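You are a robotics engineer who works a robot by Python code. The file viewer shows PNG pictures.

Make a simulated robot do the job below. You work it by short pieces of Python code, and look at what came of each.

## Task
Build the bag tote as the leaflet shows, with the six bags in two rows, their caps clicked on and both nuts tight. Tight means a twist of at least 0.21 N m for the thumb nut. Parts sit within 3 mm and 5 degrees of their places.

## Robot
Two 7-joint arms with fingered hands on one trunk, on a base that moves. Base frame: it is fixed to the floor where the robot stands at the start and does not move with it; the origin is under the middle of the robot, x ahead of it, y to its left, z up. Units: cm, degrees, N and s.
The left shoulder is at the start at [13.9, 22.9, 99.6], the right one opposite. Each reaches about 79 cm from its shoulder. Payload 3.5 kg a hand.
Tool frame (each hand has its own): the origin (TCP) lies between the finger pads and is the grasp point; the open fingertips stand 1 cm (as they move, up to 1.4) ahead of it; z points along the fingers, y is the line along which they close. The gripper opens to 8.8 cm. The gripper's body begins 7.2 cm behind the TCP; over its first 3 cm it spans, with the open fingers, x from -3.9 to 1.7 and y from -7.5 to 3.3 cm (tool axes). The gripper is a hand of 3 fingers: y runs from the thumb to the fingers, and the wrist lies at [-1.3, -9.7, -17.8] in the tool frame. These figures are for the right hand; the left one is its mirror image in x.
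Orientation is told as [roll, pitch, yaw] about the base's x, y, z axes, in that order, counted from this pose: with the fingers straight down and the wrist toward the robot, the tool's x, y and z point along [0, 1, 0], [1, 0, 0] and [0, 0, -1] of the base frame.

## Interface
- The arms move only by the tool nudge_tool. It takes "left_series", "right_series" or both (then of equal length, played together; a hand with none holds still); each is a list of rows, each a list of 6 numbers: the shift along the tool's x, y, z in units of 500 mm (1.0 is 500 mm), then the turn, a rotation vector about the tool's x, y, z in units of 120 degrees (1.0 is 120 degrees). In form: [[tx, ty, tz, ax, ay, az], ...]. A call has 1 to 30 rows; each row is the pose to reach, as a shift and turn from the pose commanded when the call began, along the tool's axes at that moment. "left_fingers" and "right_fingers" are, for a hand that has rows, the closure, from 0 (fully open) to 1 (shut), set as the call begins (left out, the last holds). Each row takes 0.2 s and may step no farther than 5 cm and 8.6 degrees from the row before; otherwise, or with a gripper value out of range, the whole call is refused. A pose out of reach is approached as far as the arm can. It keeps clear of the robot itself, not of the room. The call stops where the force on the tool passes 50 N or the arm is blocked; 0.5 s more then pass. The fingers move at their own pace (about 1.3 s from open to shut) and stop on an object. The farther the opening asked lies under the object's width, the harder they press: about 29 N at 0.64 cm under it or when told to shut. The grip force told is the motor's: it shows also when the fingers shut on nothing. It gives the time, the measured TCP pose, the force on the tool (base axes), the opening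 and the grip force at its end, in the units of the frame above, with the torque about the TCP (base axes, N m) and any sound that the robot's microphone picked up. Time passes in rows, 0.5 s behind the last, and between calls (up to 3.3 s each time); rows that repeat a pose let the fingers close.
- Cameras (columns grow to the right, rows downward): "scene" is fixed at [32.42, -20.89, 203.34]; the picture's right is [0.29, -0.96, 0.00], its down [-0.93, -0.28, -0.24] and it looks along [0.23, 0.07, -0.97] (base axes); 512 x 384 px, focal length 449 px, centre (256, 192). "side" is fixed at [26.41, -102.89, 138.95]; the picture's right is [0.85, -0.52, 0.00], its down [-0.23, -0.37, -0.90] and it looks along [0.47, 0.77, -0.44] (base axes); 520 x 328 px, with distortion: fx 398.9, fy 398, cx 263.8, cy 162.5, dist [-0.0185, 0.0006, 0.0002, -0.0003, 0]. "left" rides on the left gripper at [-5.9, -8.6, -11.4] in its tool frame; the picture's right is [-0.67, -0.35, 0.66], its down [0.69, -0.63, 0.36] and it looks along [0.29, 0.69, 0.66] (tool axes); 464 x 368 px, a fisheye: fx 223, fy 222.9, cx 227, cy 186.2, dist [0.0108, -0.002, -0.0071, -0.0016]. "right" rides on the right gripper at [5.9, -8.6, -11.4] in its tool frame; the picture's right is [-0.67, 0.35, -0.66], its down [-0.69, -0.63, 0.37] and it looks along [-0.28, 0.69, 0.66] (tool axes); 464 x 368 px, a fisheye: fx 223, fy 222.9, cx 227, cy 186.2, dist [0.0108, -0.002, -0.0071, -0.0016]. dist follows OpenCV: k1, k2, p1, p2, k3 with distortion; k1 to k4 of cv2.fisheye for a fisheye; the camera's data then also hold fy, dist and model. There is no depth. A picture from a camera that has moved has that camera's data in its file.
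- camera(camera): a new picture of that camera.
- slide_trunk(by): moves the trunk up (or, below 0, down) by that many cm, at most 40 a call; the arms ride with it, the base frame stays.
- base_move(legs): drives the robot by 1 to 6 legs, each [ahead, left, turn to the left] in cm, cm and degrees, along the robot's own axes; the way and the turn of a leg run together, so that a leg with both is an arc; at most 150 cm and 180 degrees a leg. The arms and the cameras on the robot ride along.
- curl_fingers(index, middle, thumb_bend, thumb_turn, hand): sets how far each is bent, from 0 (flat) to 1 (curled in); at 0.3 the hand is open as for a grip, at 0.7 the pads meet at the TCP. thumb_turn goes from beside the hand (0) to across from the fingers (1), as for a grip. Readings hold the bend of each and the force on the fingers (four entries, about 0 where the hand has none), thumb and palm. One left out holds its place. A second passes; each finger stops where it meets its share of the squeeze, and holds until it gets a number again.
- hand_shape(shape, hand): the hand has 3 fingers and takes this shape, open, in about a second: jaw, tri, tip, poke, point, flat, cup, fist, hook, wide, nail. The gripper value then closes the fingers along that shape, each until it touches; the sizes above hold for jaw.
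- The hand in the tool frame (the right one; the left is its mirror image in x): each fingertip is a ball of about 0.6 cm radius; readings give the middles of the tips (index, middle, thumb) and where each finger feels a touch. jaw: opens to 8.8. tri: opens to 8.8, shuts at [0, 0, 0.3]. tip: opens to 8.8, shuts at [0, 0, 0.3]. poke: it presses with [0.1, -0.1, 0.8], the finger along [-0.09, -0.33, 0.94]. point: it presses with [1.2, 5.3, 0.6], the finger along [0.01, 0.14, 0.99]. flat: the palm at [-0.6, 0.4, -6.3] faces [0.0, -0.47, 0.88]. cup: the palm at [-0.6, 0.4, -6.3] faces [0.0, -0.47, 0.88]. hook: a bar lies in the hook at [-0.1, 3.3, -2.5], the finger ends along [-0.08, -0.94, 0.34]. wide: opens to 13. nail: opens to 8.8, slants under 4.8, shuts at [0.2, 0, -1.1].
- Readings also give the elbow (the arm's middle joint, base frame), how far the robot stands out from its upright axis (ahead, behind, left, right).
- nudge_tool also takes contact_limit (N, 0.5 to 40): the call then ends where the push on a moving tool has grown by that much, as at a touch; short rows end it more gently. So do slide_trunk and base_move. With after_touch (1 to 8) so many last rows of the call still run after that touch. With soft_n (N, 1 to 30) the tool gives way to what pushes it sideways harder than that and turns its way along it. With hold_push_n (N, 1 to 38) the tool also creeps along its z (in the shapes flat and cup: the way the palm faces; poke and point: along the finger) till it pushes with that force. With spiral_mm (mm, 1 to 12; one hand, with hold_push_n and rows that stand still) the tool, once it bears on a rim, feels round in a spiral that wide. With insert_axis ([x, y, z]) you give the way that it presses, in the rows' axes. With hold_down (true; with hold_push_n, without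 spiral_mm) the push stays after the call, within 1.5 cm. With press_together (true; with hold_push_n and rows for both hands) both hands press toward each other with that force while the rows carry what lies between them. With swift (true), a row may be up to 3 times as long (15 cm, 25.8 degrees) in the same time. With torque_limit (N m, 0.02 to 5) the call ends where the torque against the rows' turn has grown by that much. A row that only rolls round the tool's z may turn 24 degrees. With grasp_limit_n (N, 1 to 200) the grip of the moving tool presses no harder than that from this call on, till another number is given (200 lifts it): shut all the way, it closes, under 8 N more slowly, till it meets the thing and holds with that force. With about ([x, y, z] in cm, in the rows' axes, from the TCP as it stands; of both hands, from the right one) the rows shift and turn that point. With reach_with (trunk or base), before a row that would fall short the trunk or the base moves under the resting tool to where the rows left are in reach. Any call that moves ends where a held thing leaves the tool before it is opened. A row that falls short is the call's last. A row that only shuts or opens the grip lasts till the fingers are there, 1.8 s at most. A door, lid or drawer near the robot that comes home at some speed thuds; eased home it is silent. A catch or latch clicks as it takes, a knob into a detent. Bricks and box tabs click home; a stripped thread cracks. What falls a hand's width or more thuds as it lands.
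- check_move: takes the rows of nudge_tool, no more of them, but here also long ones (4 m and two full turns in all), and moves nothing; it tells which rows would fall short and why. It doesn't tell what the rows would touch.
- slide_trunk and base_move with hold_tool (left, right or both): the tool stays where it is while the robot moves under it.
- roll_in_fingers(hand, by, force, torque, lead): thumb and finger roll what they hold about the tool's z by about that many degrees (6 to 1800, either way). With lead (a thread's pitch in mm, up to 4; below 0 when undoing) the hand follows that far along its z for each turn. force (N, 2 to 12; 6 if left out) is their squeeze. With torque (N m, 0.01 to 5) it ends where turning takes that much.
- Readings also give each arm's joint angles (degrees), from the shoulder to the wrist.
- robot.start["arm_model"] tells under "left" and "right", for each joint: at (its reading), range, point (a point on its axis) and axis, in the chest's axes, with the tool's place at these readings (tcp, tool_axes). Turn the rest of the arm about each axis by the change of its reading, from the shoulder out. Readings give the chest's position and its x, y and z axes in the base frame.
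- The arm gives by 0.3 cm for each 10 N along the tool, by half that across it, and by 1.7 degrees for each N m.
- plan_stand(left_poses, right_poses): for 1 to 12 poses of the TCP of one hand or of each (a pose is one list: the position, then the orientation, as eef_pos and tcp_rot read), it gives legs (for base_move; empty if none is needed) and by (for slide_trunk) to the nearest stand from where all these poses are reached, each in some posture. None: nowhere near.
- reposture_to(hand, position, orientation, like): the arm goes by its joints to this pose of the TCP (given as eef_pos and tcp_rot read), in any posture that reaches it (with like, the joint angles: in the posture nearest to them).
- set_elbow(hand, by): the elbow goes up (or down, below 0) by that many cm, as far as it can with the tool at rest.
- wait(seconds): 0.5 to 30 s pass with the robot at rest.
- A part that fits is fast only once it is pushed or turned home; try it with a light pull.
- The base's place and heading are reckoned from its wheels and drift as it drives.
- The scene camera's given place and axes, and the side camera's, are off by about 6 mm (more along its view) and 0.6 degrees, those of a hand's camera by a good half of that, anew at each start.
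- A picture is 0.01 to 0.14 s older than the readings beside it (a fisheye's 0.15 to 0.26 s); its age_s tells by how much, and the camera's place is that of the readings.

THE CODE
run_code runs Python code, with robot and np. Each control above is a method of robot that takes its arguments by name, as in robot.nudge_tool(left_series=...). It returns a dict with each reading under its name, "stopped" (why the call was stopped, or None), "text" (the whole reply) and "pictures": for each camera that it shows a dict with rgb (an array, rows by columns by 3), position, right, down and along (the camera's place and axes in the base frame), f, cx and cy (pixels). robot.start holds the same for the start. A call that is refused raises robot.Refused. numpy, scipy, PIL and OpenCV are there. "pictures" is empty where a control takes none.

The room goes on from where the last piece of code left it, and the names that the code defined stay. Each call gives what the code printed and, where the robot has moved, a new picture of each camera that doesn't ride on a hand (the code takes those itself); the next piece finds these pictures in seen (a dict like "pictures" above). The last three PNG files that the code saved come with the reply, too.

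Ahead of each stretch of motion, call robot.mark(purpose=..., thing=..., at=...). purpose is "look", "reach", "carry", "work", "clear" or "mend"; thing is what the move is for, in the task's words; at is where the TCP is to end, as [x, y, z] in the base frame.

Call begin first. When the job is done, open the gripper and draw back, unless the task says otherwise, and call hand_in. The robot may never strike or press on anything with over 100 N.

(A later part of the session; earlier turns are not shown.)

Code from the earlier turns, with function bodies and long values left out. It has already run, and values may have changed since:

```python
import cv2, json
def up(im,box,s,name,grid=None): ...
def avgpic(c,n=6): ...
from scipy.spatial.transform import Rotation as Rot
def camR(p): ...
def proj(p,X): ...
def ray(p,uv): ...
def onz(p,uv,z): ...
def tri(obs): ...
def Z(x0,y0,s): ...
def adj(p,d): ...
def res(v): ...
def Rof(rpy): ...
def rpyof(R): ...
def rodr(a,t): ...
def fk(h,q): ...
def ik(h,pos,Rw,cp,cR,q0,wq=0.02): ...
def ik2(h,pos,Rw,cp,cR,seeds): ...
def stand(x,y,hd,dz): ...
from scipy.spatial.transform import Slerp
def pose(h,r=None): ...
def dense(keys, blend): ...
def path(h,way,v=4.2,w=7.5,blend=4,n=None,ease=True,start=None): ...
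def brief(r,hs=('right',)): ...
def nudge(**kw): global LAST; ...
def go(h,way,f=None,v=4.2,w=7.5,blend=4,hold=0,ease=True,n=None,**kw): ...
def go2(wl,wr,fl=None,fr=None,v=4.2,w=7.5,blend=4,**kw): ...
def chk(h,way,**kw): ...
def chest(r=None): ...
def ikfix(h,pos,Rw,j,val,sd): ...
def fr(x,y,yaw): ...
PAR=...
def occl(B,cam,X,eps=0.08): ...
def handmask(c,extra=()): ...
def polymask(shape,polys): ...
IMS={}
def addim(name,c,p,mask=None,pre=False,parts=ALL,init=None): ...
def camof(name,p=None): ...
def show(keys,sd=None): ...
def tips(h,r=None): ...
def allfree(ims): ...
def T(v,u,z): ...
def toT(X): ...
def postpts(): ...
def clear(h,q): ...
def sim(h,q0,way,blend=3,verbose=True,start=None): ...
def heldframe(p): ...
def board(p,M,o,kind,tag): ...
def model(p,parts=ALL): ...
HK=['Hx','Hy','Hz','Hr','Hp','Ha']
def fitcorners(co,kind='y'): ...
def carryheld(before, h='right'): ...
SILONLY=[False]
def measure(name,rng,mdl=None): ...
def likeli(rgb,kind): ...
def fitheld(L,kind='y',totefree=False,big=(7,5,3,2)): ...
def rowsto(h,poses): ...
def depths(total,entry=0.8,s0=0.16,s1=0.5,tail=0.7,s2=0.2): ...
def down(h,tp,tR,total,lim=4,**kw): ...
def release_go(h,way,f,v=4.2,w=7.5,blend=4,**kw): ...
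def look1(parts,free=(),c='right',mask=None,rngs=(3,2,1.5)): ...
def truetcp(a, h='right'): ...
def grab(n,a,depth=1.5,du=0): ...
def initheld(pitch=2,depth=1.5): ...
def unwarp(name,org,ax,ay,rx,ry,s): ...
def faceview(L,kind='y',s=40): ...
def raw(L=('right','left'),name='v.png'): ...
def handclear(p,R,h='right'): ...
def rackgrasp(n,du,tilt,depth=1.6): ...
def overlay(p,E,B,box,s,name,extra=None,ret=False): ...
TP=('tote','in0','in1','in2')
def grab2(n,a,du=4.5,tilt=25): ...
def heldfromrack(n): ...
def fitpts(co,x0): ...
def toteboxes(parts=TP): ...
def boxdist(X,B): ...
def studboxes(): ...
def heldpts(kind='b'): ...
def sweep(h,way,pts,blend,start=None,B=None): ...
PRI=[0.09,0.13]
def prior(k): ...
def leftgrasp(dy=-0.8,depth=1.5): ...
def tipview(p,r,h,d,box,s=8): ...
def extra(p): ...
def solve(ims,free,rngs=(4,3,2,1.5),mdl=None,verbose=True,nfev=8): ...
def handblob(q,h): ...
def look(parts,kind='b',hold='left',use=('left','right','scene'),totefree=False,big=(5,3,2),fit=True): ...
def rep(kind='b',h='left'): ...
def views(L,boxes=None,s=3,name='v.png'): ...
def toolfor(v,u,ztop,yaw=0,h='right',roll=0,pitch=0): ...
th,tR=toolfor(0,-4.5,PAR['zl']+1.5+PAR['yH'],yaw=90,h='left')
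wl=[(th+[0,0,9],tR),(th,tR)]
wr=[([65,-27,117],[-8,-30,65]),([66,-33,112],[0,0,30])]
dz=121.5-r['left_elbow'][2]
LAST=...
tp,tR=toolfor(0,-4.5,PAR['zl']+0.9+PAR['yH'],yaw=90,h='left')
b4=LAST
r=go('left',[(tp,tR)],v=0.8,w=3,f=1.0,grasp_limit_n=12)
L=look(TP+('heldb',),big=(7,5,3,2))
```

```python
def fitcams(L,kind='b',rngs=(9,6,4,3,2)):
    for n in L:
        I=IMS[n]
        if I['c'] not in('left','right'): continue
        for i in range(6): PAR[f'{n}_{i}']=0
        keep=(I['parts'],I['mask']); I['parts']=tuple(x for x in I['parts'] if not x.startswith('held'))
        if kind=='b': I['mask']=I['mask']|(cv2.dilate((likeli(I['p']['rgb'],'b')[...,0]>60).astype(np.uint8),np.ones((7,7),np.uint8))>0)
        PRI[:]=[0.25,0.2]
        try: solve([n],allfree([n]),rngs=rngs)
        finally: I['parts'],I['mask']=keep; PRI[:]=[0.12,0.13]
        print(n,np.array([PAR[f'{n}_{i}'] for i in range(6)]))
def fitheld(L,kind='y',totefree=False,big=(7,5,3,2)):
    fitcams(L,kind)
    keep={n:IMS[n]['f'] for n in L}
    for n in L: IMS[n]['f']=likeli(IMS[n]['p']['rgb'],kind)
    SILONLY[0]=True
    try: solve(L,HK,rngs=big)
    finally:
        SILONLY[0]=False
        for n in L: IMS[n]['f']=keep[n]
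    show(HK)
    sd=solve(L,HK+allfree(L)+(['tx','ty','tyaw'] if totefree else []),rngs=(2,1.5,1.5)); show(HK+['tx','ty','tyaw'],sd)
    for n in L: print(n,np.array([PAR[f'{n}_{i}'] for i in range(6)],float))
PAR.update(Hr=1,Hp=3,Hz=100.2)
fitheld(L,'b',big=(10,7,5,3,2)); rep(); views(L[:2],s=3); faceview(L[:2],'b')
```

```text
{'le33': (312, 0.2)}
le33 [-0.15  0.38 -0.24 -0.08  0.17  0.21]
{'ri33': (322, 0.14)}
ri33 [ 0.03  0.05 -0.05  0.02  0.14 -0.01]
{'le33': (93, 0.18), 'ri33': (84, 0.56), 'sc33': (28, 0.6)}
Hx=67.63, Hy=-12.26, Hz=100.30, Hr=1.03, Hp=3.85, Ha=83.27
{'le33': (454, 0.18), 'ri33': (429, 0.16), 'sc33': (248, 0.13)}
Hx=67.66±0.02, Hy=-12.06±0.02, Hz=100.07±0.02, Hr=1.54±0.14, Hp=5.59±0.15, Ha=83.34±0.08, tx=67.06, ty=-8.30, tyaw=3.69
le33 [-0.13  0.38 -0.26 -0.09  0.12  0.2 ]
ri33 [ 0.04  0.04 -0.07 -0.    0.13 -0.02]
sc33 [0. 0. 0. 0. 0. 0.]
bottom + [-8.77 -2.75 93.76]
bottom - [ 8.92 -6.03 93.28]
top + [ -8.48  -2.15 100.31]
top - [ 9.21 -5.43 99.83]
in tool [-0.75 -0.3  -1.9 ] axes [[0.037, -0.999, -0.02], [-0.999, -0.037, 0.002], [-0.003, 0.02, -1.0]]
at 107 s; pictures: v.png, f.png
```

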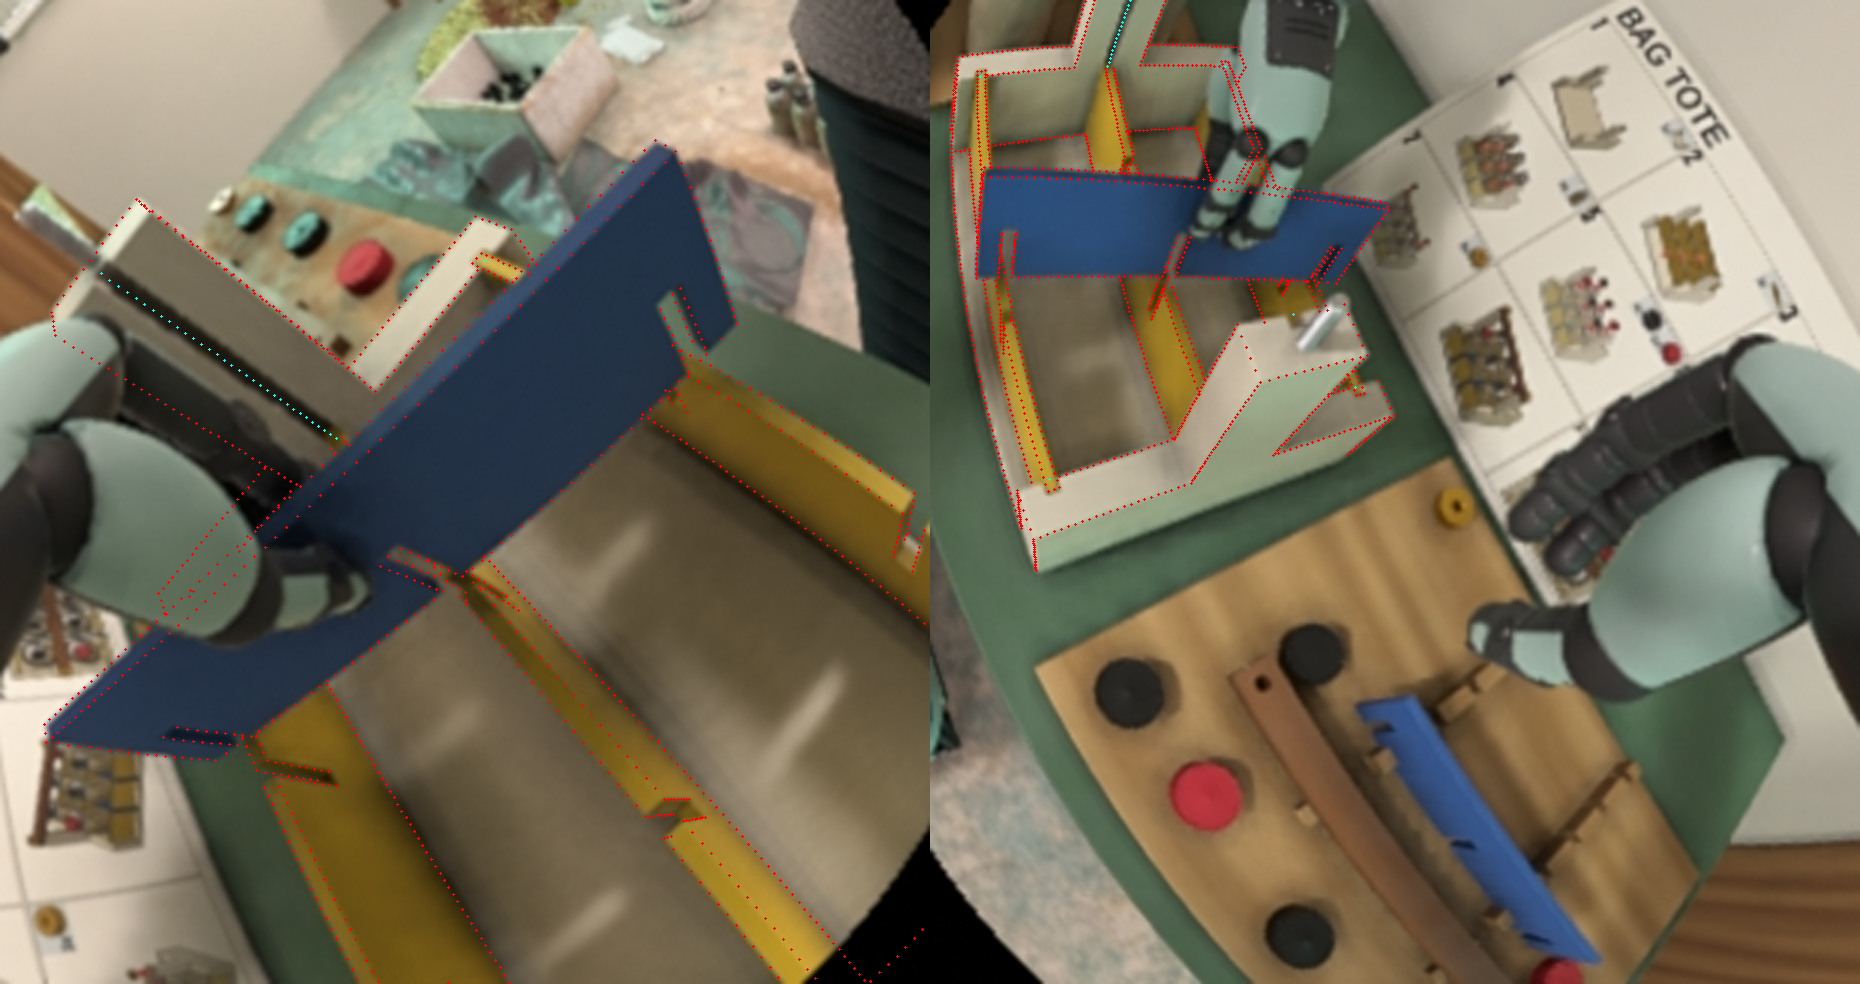

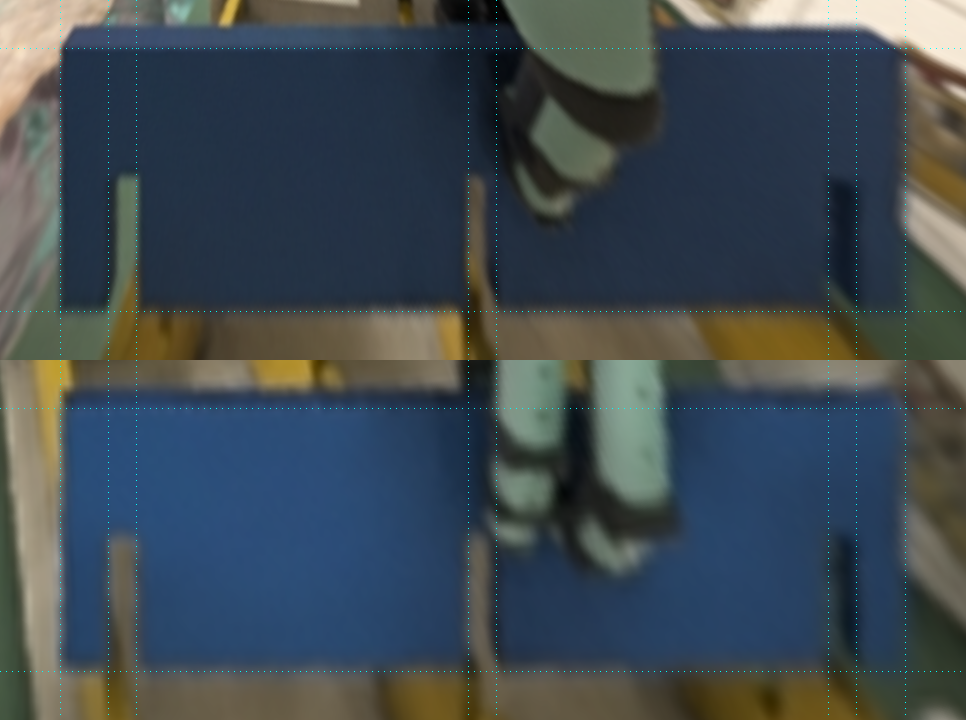

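```python
def toolfor(v,u,ztop,yaw=0,h='right',roll=0,pitch=0,im=None):
    M,o=heldframe(PAR); p,R=pose(h); pt=truetcp(im,h)[0] if im else p
    Mt=Rot.from_euler('xyz',[roll,pitch,PAR['tyaw']+yaw],degrees=True).as_matrix(); D=Mt@M.T
    return T(v,u,ztop)+D@(pt-o)+(p-pt), D@R
def setheld(v,u,ztop,yaw): PAR.update(zip(HK,[*T(v,u,ztop),0,0,PAR['tyaw']+yaw]))
zt=PAR['zl']+0.4+PAR['yH']
tp,tR=toolfor(0.07,-4.52,zt,yaw=90,h='left',im=L[0]); print(tp,rpyof(tR))
robot.mark(purpose='carry',thing='first blue divider into the right slots',at=list(tp))
r=go('left',[(tp,tR)],v=0.8,w=3); setheld(0.07,-4.52,zt,90); print(r['left_elbow'],clear('left',r['left_joint angles']),r['left_fingertips'])
L=look(TP+('heldb',),big=(5,3,2)); rep(); views(L[:2],s=3); faceview(L[:2],'b')
```

```text
[ 68.12 -13.03  97.84] [ -0.15  -1.17 -84.19]
t=108.5 stopped=None
 left: pos [68.23, -12.91, 97.84] rot [-0.3, -1.0, -84.4] F [0.7, 0.4, 0.1] T [0.01, -0.01, 0.05] w 0.0 grip 12.3 ff [6.8, 5.1, 0.1, 0.0, 11.9, 0.1] q [112.8, 49.7, -89.5, 91.2, 140.1, -54.5, -15.7]
  >> left joints allow a turn about the tool's z of: [60.0, -130.0]
[52.77, 21.1, 119.24] [16.1 10.6 12.8 12.8] [[-0.68, 0.51, 0.43], [0.88, 0.46, 0.29], [-0.01, -0.78, 0.33]]
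{'le34': (323, 0.17)}
le34 [-0.07  0.48 -0.3   0.82  0.2   0.49]
{'ri34': (311, 0.15)}
ri34 [-0.1   0.09 -0.1   0.04  0.13 -0.03]
{'le34': (93, 0.23), 'ri34': (64, 0.64), 'sc34': (26, 0.9)}
Hx=67.21, Hy=-13.07, Hz=99.93, Hr=-0.61, Hp=-1.43, Ha=92.52
{'le34': (460, 0.18), 'ri34': (395, 0.16), 'sc34': (234, 0.15)}
Hx=67.26±0.02, Hy=-12.88±0.02, Hz=99.72±0.02, Hr=-0.00±0.15, Hp=0.15±0.14, Ha=92.50±0.08, tx=67.06, ty=-8.30, tyaw=3.69
le34 [-0.07  0.42 -0.28  0.67  0.18  0.51]
ri34 [-0.06  0.06 -0.12 -0.01  0.09 -0.05]
sc34 [0. 0. 0. 0. 0. 0.]
bottom + [-9.09 -4.41 93.14]
bottom - [ 8.9  -4.78 93.14]
top + [-9.09 -4.39 99.72]
top - [ 8.9  -4.77 99.72]
in tool [-0.97 -0.09 -1.88] axes [[0.054, -0.998, -0.015], [-0.999, -0.054, 0.004], [-0.005, 0.015, -1.0]]
at 108 s; pictures: scene, side, v.png, f.png
```

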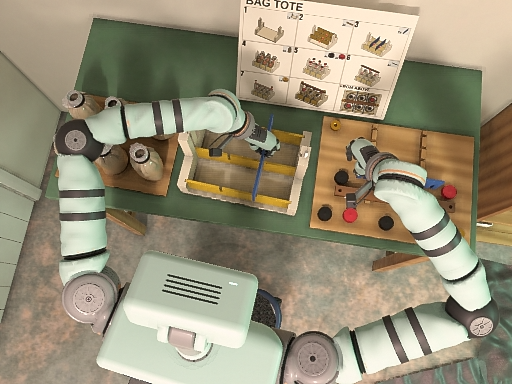

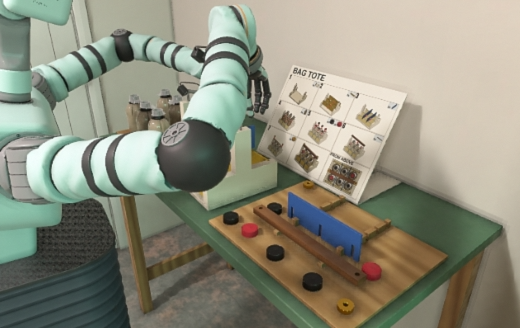

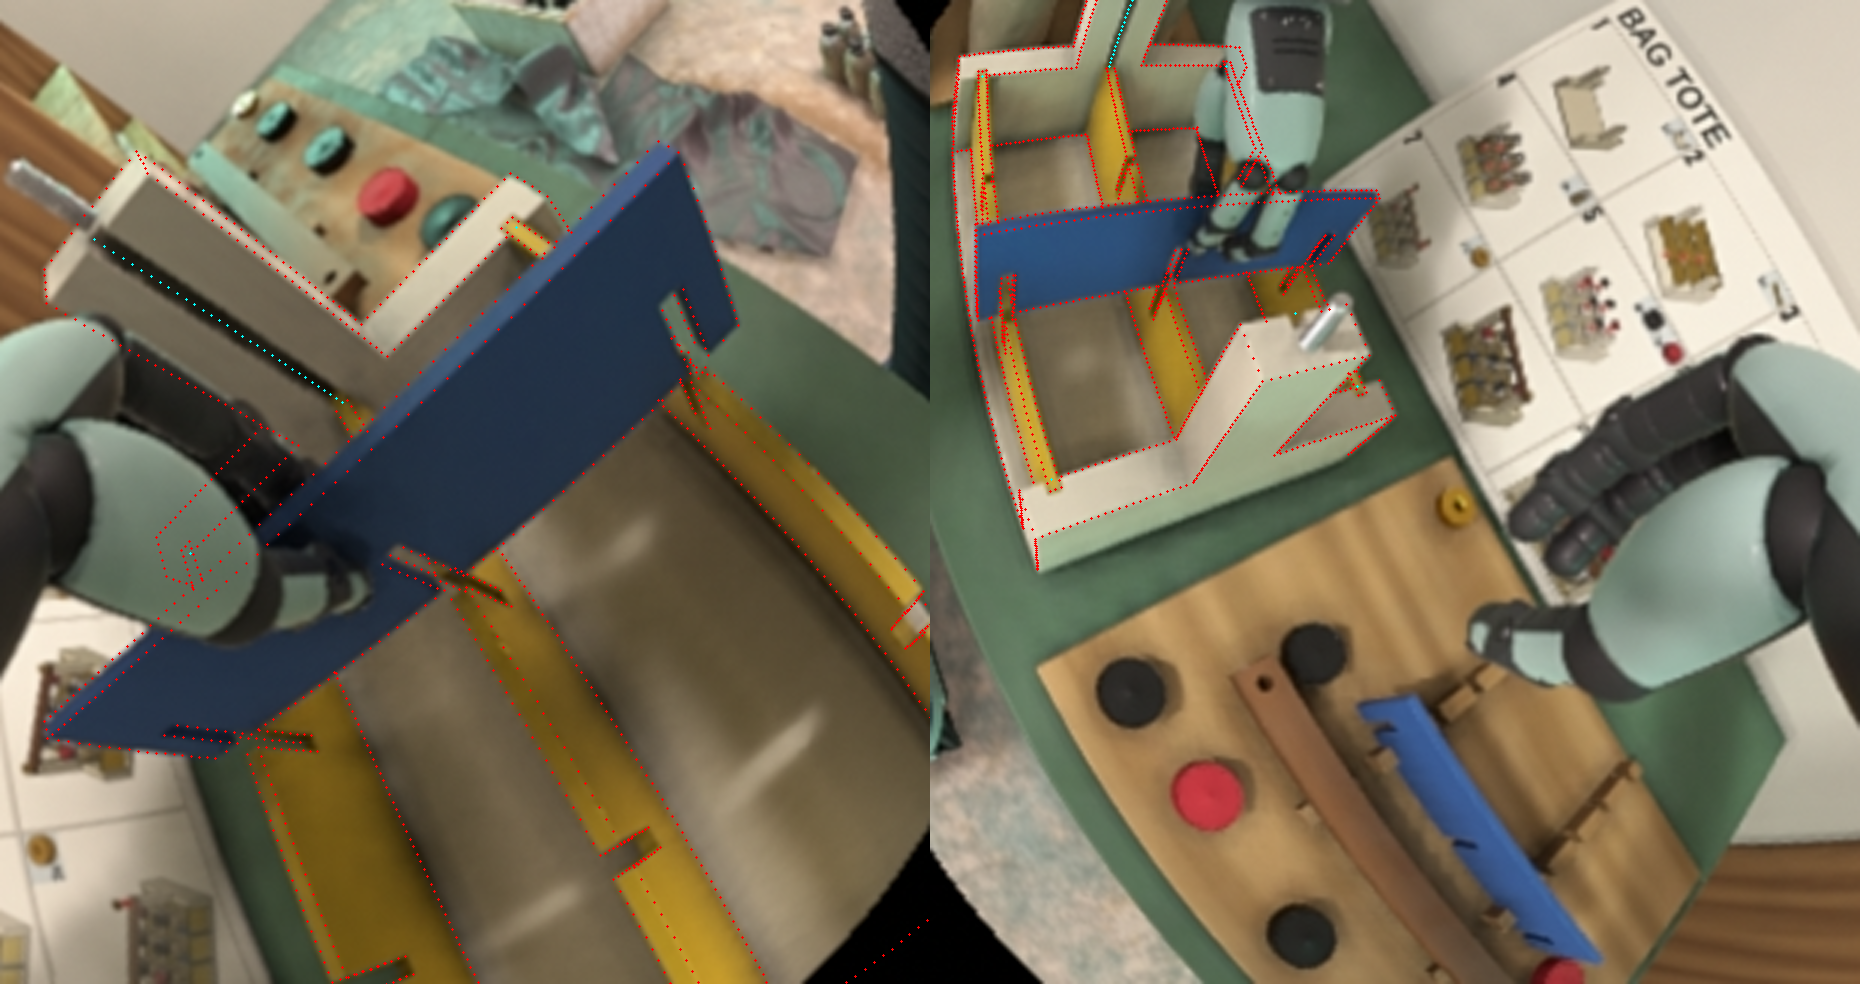

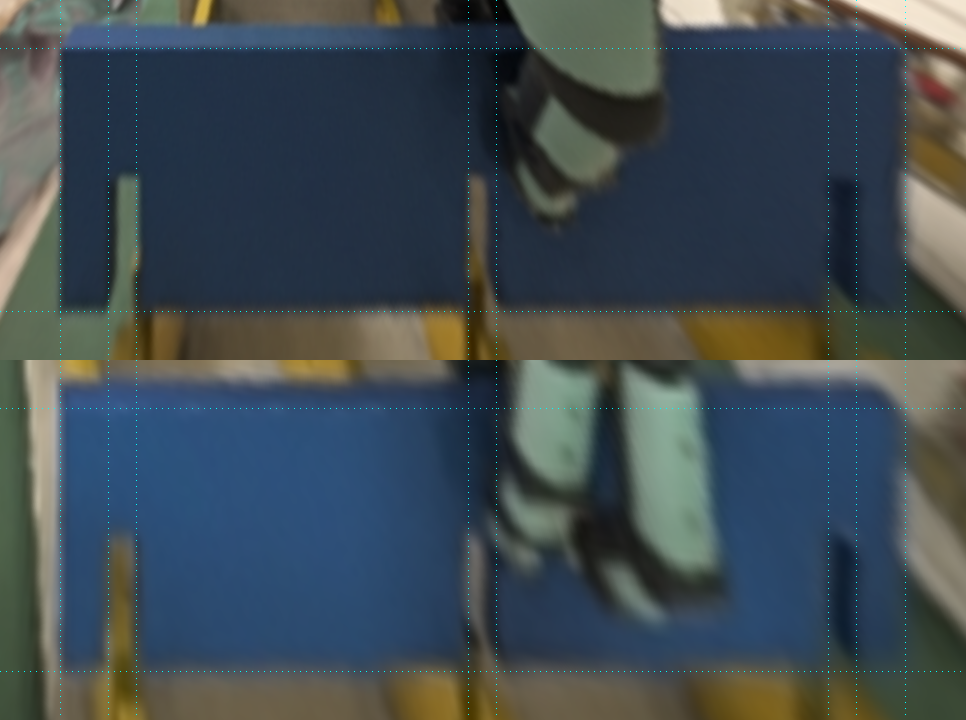

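```python
rr=robot.camera(camera='left'); print({k:rr[k] for k in rr if k in('clock','left_eef_pos','left_tcp_rot')},rr['pictures']['left']['age_s'], rr['text'][:200])
print(np.abs(rr['pictures']['left']['rgb'].astype(float)-IMS[L[0]]['p']['rgb']).mean())
L=look(TP+('heldb',),big=(5,3,2)); rep(); views(L[:2],s=3)
```

```text
{} 0.234 taken
0.7310778204647677
{'le35': (318, 0.17)}
le35 [-0.07  0.48 -0.3   0.82  0.2   0.49]
{'ri35': (311, 0.15)}
ri35 [-0.1   0.09 -0.1   0.04  0.13 -0.03]
{'le35': (93, 0.22), 'ri35': (63, 0.65), 'sc35': (26, 0.9)}
Hx=67.21, Hy=-13.07, Hz=99.92, Hr=-0.59, Hp=-1.45, Ha=92.52
{'le35': (456, 0.18), 'ri35': (395, 0.16), 'sc35': (234, 0.15)}
Hx=67.26±0.02, Hy=-12.88±0.02, Hz=99.72±0.02, Hr=-0.01±0.15, Hp=0.16±0.15, Ha=92.50±0.08, tx=67.06, ty=-8.30, tyaw=3.69
le35 [-0.07  0.42 -0.29  0.66  0.18  0.51]
ri35 [-0.06  0.06 -0.11 -0.01  0.09 -0.05]
sc35 [0. 0. 0. 0. 0. 0.]
bottom + [-9.09 -4.41 93.14]
bottom - [ 8.91 -4.78 93.14]
top + [-9.09 -4.39 99.72]
top - [ 8.9  -4.77 99.72]
in tool [-0.97 -0.09 -1.88] axes [[0.054, -0.998, -0.015], [-0.999, -0.054, 0.004], [-0.005, 0.015, -1.0]]
at 108 s; pictures: v.png
```

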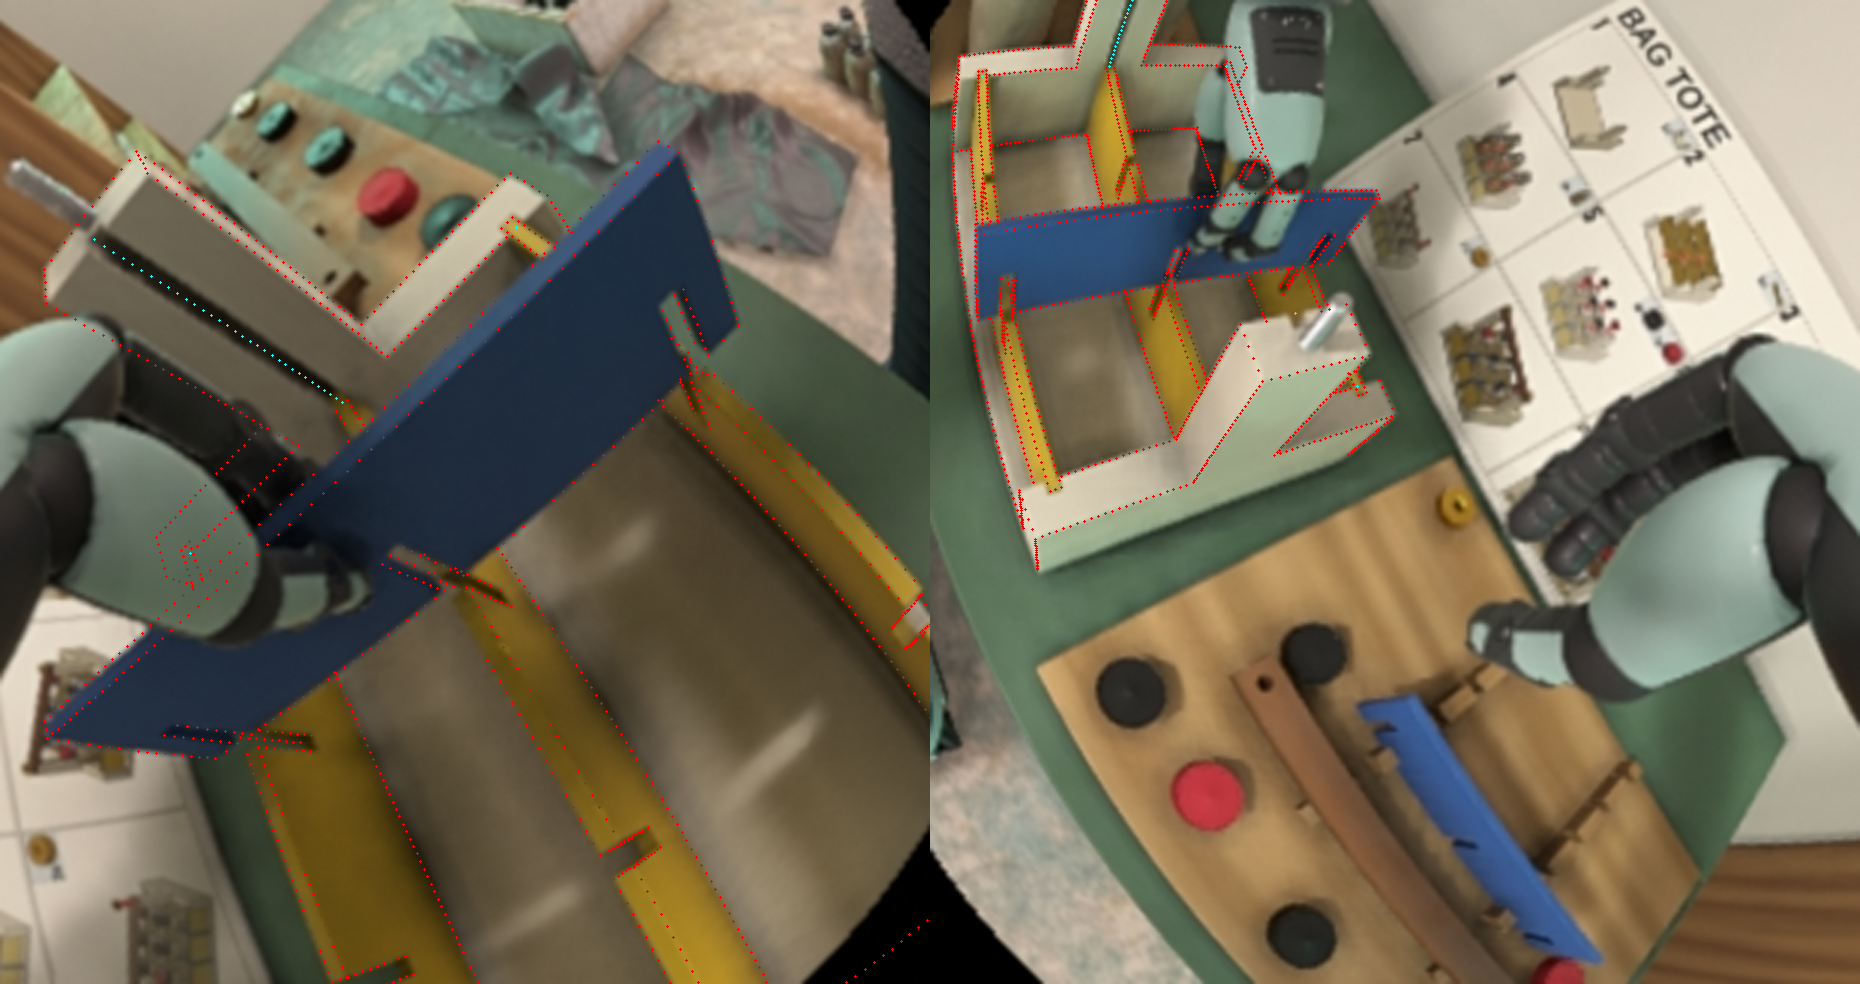

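```python
r=robot.wait(seconds=0.5); LAST=r; brief(r,['left'])
L=look(TP+('heldb',),big=(5,3,2)); rep(); views(L[:2],s=3)
```

```text
t=109.0 stopped=None
 left: pos [68.26, -12.9, 97.84] rot [-0.3, -1.0, -84.5] F [0.7, 0.4, 0.3] T [0.0, 0.0, -0.02] w 0.0 grip 11.7 ff [6.9, 5.1, 0.1, 0.0, 11.8, 0.1] q [112.8, 49.7, -89.5, 91.1, 140.1, -54.5, -15.7]
{'le36': (323, 0.17)}
le36 [ 0.    0.3  -0.23 -0.08  0.09  0.17]
{'ri36': (308, 0.15)}
ri36 [-0.11  0.1  -0.09  0.04  0.12 -0.01]
{'le36': (93, 0.18), 'ri36': (60, 0.51), 'sc36': (26, 0.78)}
Hx=67.33, Hy=-12.99, Hz=99.88, Hr=-0.50, Hp=-1.58, Ha=93.06
{'le36': (464, 0.16), 'ri36': (390, 0.16), 'sc36': (237, 0.16)}
Hx=67.33±0.02, Hy=-12.81±0.02, Hz=99.64±0.02, Hr=0.10±0.15, Hp=-0.04±0.15, Ha=93.11±0.08, tx=67.06, ty=-8.30, tyaw=3.69
le36 [ 0.    0.3  -0.24 -0.09  0.09  0.17]
ri36 [-0.07  0.07 -0.1  -0.01  0.08 -0.03]
sc36 [0. 0. 0. 0. 0. 0.]
bottom + [-9.03 -4.42 93.08]
bottom - [ 8.97 -4.6  93.04]
top + [-9.01 -4.42 99.66]
top - [ 8.99 -4.6  99.62]
in tool [-0.92 -0.15 -1.8 ] axes [[0.042, -0.999, -0.018], [-0.999, -0.042, 0.003], [-0.003, 0.018, -1.0]]
at 109 s; pictures: scene, side, v.png
```

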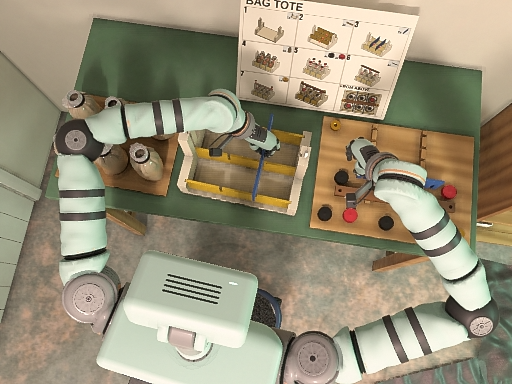

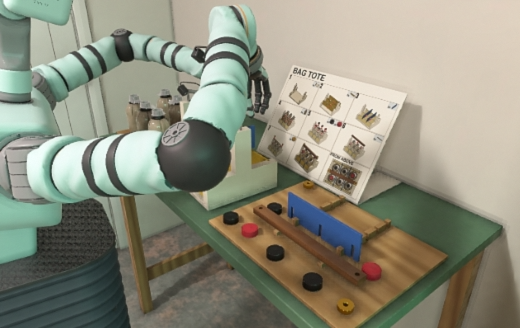

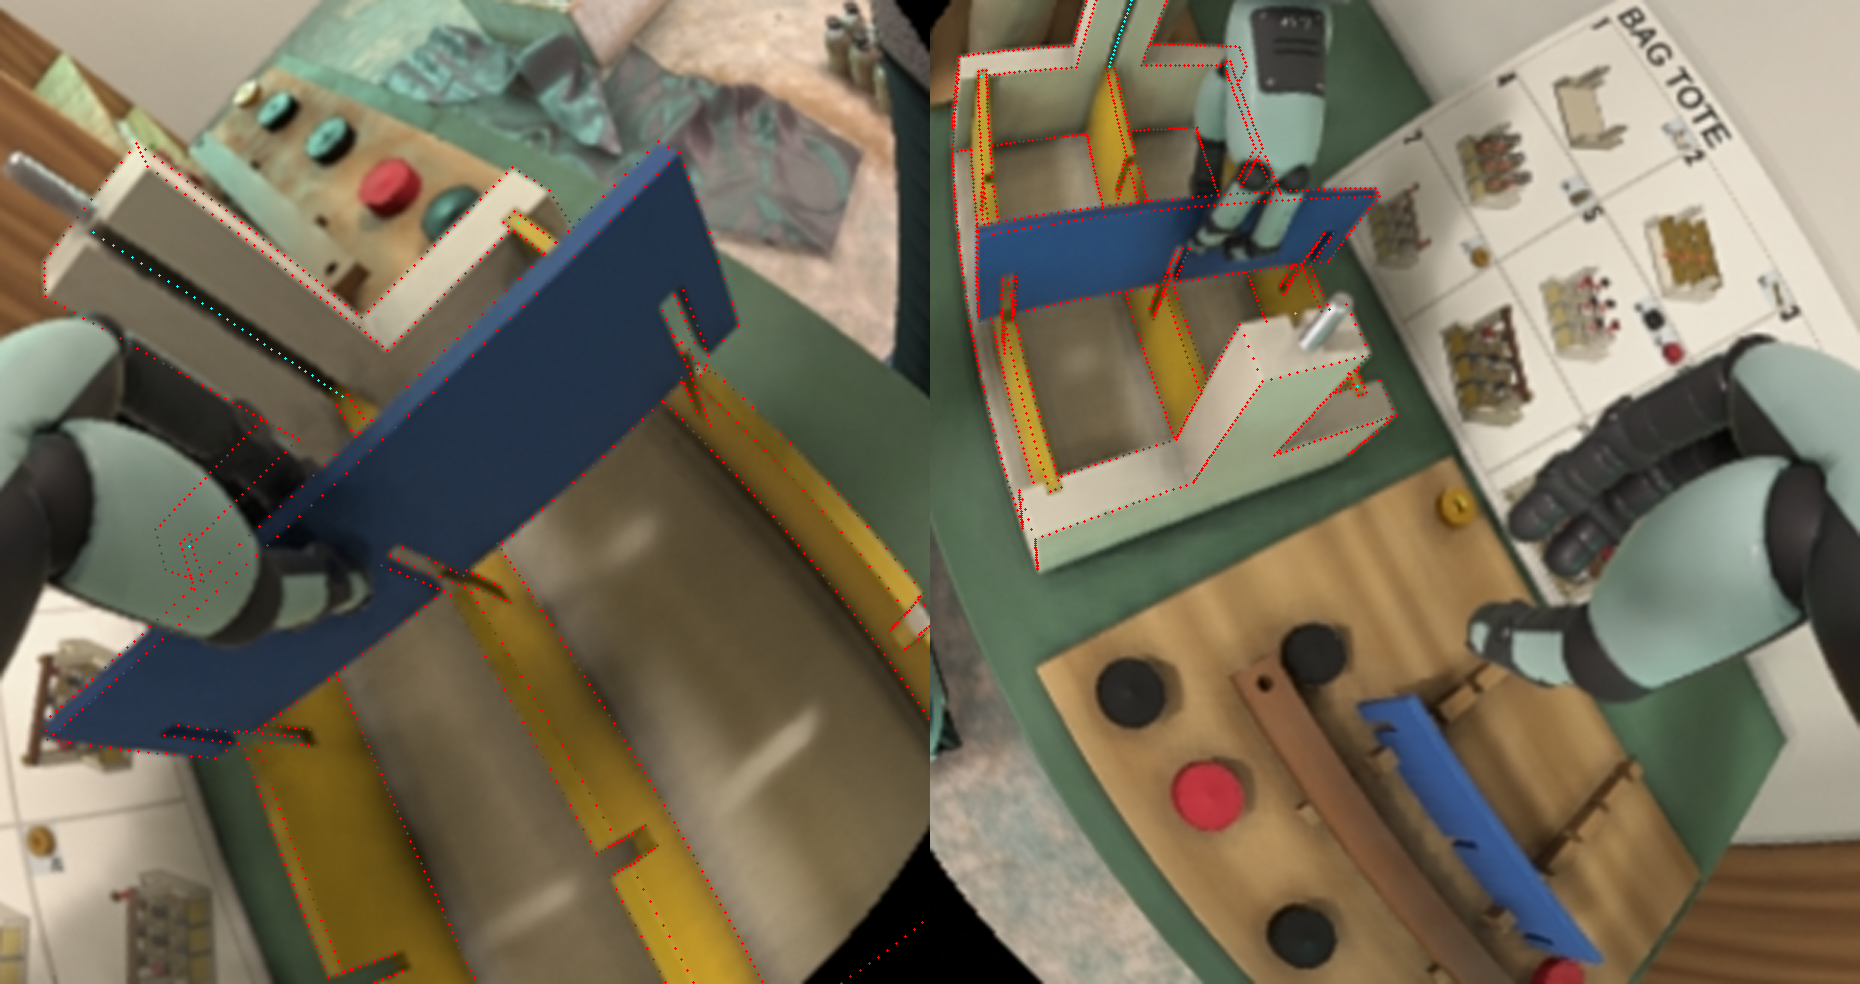

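```python
def path(h,way,v=4.2,w=7.5,blend=4,n=None,ease=True,start=None):
    p0,Ra=start or pose(h)
    keys=[(p0,Ra)]+[(np.array(p,float),(Rof(o) if np.ndim(o)==1 else o)) for p,o in way]
    X,Rs=dense(keys,blend)
    d=np.maximum(np.linalg.norm(np.diff(X,axis=0),axis=1)/v,np.degrees((Rs[1:]*Rs[:-1].inv()).magnitude())/w)
    c=np.r_[0,np.cumsum(d+1e-9)]; Tt=c[-1]
    def prof(n):
        wgt=np.ones(n)
        if ease:
            for i,f in enumerate([0.35,0.7]):
                if i<n: wgt[i]=min(wgt[i],f)
            for i,f in enumerate([0.02,0.12,0.35,0.7]):
                if i<n: wgt[n-1-i]=min(wgt[n-1-i],f)
        return wgt
    if n is None:
        n=3 if ease else 1
        while prof(n).sum()<Tt: n+=1
    wg=prof(n); ts=np.cumsum(wg)/wg.sum()*Tt
    idx=np.interp(ts,c,np.arange(len(c))); rows=[]
    sl=Slerp(np.arange(len(c)),Rs)
    for k in idx:
        k=min(k,len(c)-1); x=np.array([np.interp(k,np.arange(len(c)),X[:,j]) for j in range(3)]); R=sl(k).as_matrix()
        rows.append(list(Ra.T@(x-p0)/50)+list(np.degrees(Rot.from_matrix(Ra.T@R).as_rotvec())/120))
    return [[float(x) for x in r] for r in rows]
zt=PAR['zl']+0.3+PAR['yH']
tp,tR=toolfor(0.05,-4.52,zt,yaw=90,h='left',im=L[0])
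ds=[0,0.12,0.26,0.4,0.55,0.8,1.2,1.7,2.2,2.7,3.05,3.3,3.45,3.57,3.69,3.8,3.9,3.98]
robot.mark(purpose='work',thing='slide the first blue divider into the right slots',at=list(tp-[0,0,4]))
b4=LAST; r=nudge(left_series=rowsto('left',[(tp-[0,0,d],tR) for d in ds]),contact_limit=3); carryheld(b4,'left'); rep(); print(r['left_elbow'],clear('left',r['left_joint angles']),r['left_fingertips'])
L=look(TP+('heldb',),big=(4,3,2)); rep(); views(L[:2],s=3)
```

```text
t=113.0 stopped=stopped in row 18 (left hand): the force on the tool changed by as much as was asked; the commanded pose now lies on the row's line, as far along as the tool got
 left: pos [68.16, -12.94, 94.24] rot [0.3, -0.9, -83.8] F [1.5, 0.5, 1.6] T [0.0, 0.02, 0.0] w 0.0 grip 12.2 ff [7.4, 4.9, 0.0, 0.0, 12.3, 0.0] q [109.5, 48.6, -90.9, 92.4, 134.4, -49.7, -15.5]
  >> left joints allow a turn about the tool's z of: [70.0, -30.0] | stopped in row 18 (left hand): the force on the tool changed by as much as was asked; the commanded pose now lies on the row's line, as far along as the tool got
bottom + [-9.08 -4.57 89.37]
bottom - [ 8.92 -4.52 89.53]
top + [-9.14 -4.58 95.95]
top - [ 8.86 -4.54 96.11]
in tool [-0.92 -0.15 -1.8 ] axes [[0.042, -0.999, -0.018], [-0.999, -0.042, 0.003], [-0.003, 0.018, -1.0]]
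[53.08, 21.03, 117.66] [14.1  7.6 10.7 11.5] [[-0.45, 0.47, 0.47], [0.88, 0.46, 0.29], [-0.01, -0.78, 0.33]]
{'le37': (314, 0.23)}
le37 [-0.09  0.28 -0.2  -0.05  0.05  0.15]
{'ri37': (279, 0.15)}
ri37 [-0.1   0.09 -0.12  0.02  0.14 -0.01]
{'le37': (60, 0.16), 'ri37': (36, 0.48), 'sc37': (24, 0.52)}
Hx=67.37, Hy=-12.81, Hz=96.14, Hr=1.23, Hp=1.59, Ha=96.08
{'le37': (437, 0.2), 'ri37': (337, 0.15), 'sc37': (218, 0.15)}
Hx=67.42±0.02, Hy=-13.02±0.02, Hz=95.99±0.02, Hr=-0.02±0.18, Hp=-0.95±0.16, Ha=97.07±0.11, tx=67.06, ty=-8.30, tyaw=3.69
le37 [-0.08  0.28 -0.2  -0.07  0.02  0.15]
ri37 [-0.06  0.06 -0.11 -0.04  0.08 -0.02]
sc37 [0. 0. 0. 0. 0. 0.]
bottom + [-8.93 -5.16 89.41]
bottom - [ 9.04 -4.09 89.42]
top + [-8.93 -5.27 95.99]
top - [ 9.04 -4.2  96.  ]
in tool [-0.73  0.03 -1.76] axes [[-0.015, -0.999, -0.032], [-1.0, 0.015, -0.005], [0.005, 0.032, -0.999]]
at 113 s; pictures: scene, side, v.png
```

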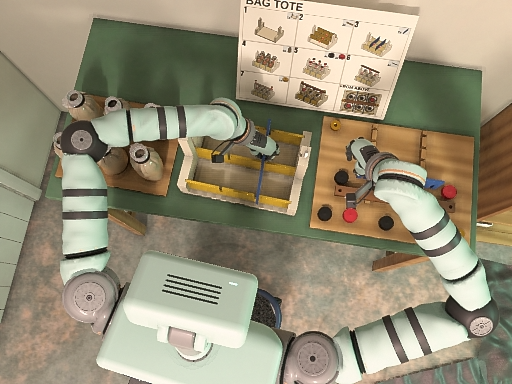

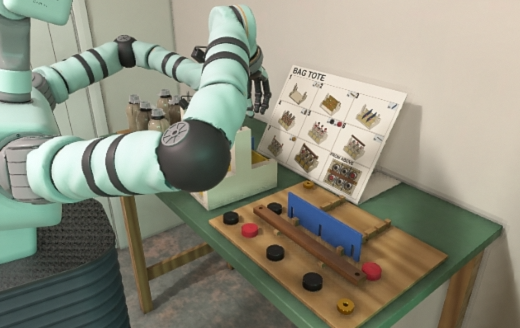

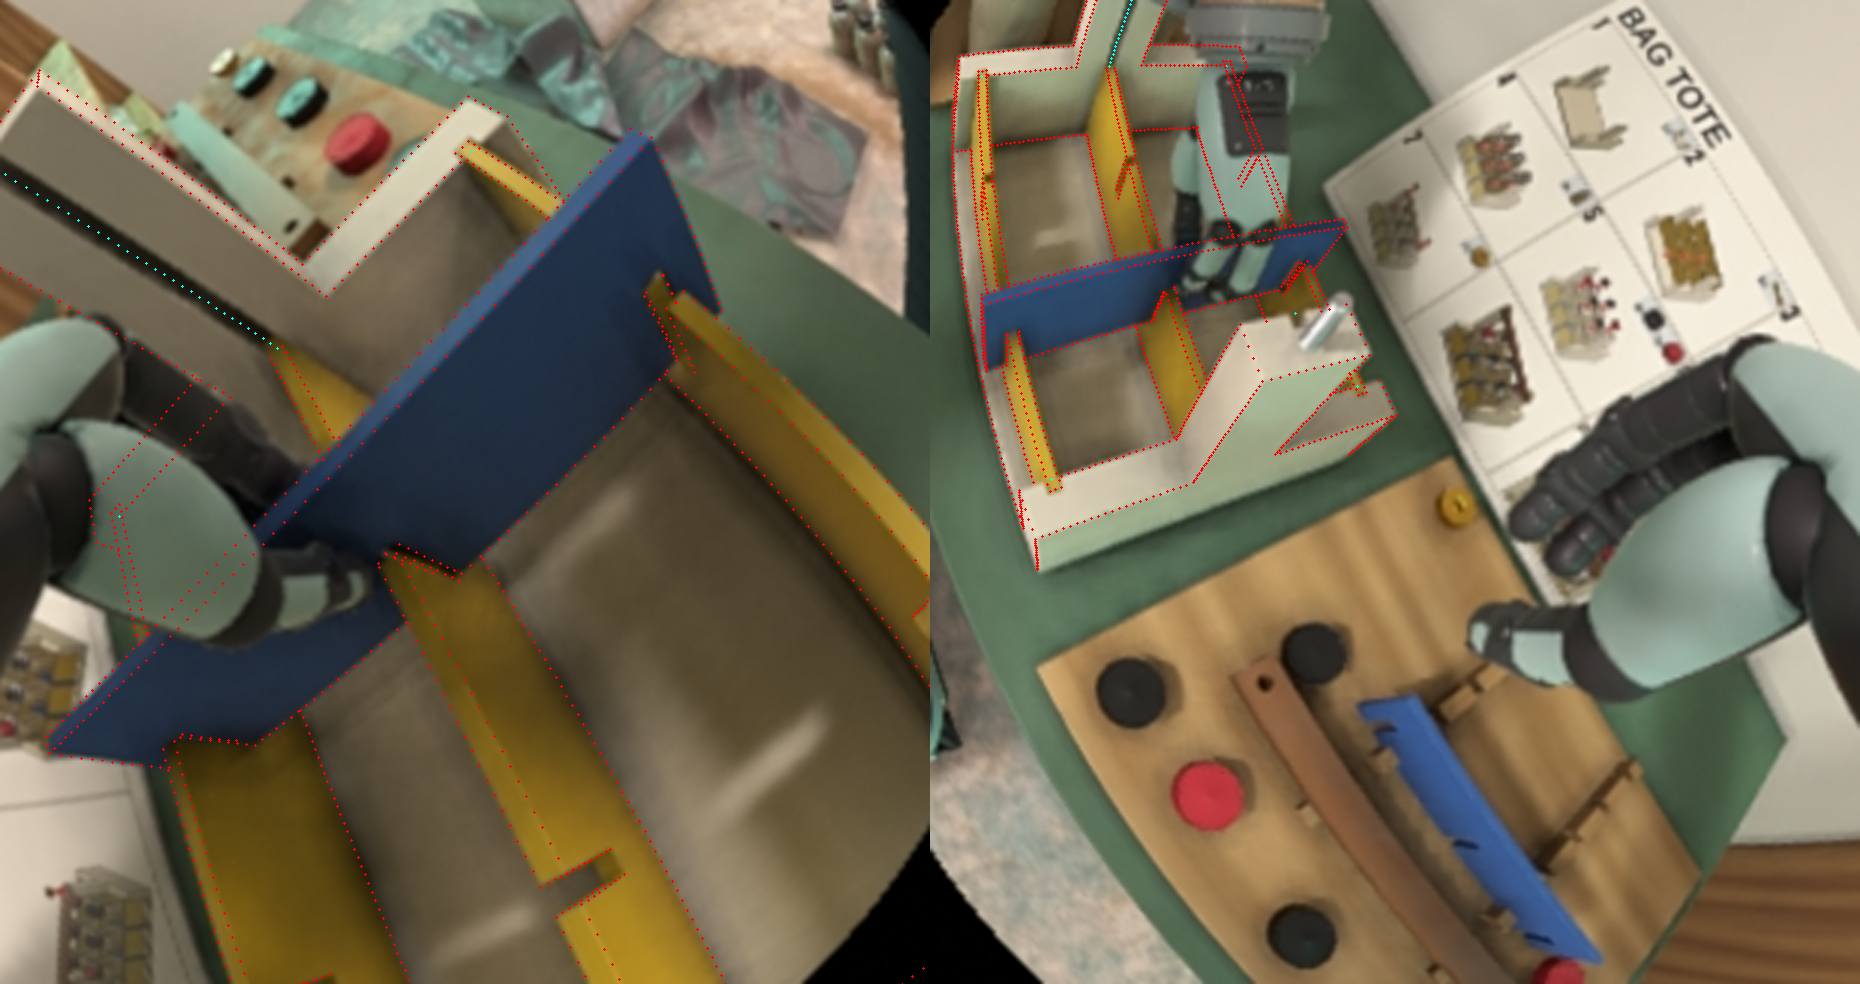

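```python
zt=PAR['Hz']+0.15
tp,tR=toolfor(0.05,-4.52,zt,yaw=90,h='left',im=L[0]); p,R=pose('left')
robot.mark(purpose='work',thing='line the blue divider up with the right slots',at=list(tp))
r=go('left',[(p+[0,0,0.2],R),(tp+[0,0,0.05],tR)],v=0.4,w=2,blend=0.05); setheld(0.05,-4.52,zt,90); print(r['left_fingertips'])
L=look(TP+('heldb',),big=(5,3,2)); rep(); views(L[:2],s=3)
```

```text
t=114.2 stopped=None
 left: pos [68.24, -12.78, 94.39] rot [0.0, -2.2, -87.0] F [0.0, 0.2, 0.9] T [0.0, 0.0, -0.02] w 0.0 grip 11.5 ff [6.9, 5.1, 0.1, 0.1, 12.0, 0.0] q [107.3, 48.9, -88.1, 91.2, 137.3, -52.3, -20.3]
  >> left joints allow a turn about the tool's z of: [60.0, -30.0]
[[-0.45, 0.47, 0.47], [0.94, 0.55, 0.3], [-0.01, -0.78, 0.33]]
{'le38': (323, 0.2)}
le38 [-0.    0.11 -0.17 -0.6   0.26 -0.08]
{'ri38': (284, 0.14)}
ri38 [-0.1   0.1  -0.11  0.02  0.12 -0.  ]
{'le38': (86, 0.23), 'ri38': (38, 0.69), 'sc38': (26, 0.71)}
Hx=67.38, Hy=-12.74, Hz=95.93, Hr=0.76, Hp=0.93, Ha=90.82
{'le38': (446, 0.15), 'ri38': (349, 0.15), 'sc38': (235, 0.14)}
Hx=67.39±0.02, Hy=-12.67±0.02, Hz=96.10±0.02, Hr=0.44±0.17, Hp=-0.34±0.15, Ha=90.75±0.09, tx=67.06, ty=-8.30, tyaw=3.69
le38 [ 0.01  0.12 -0.17 -0.57  0.23 -0.08]
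ri38 [-0.07  0.07 -0.1  -0.02  0.07 -0.02]
sc38 [0. 0. 0. 0. 0. 0.]
bottom + [-8.98 -3.88 89.59]
bottom - [ 8.99 -4.8  89.45]
top + [-8.93 -3.92 96.17]
top - [ 9.04 -4.84 96.03]
in tool [-0.84 -0.09 -1.72] axes [[0.039, -0.998, -0.044], [-0.999, -0.039, -0.009], [0.007, 0.045, -0.999]]
at 114 s; pictures: scene, side, v.png
```

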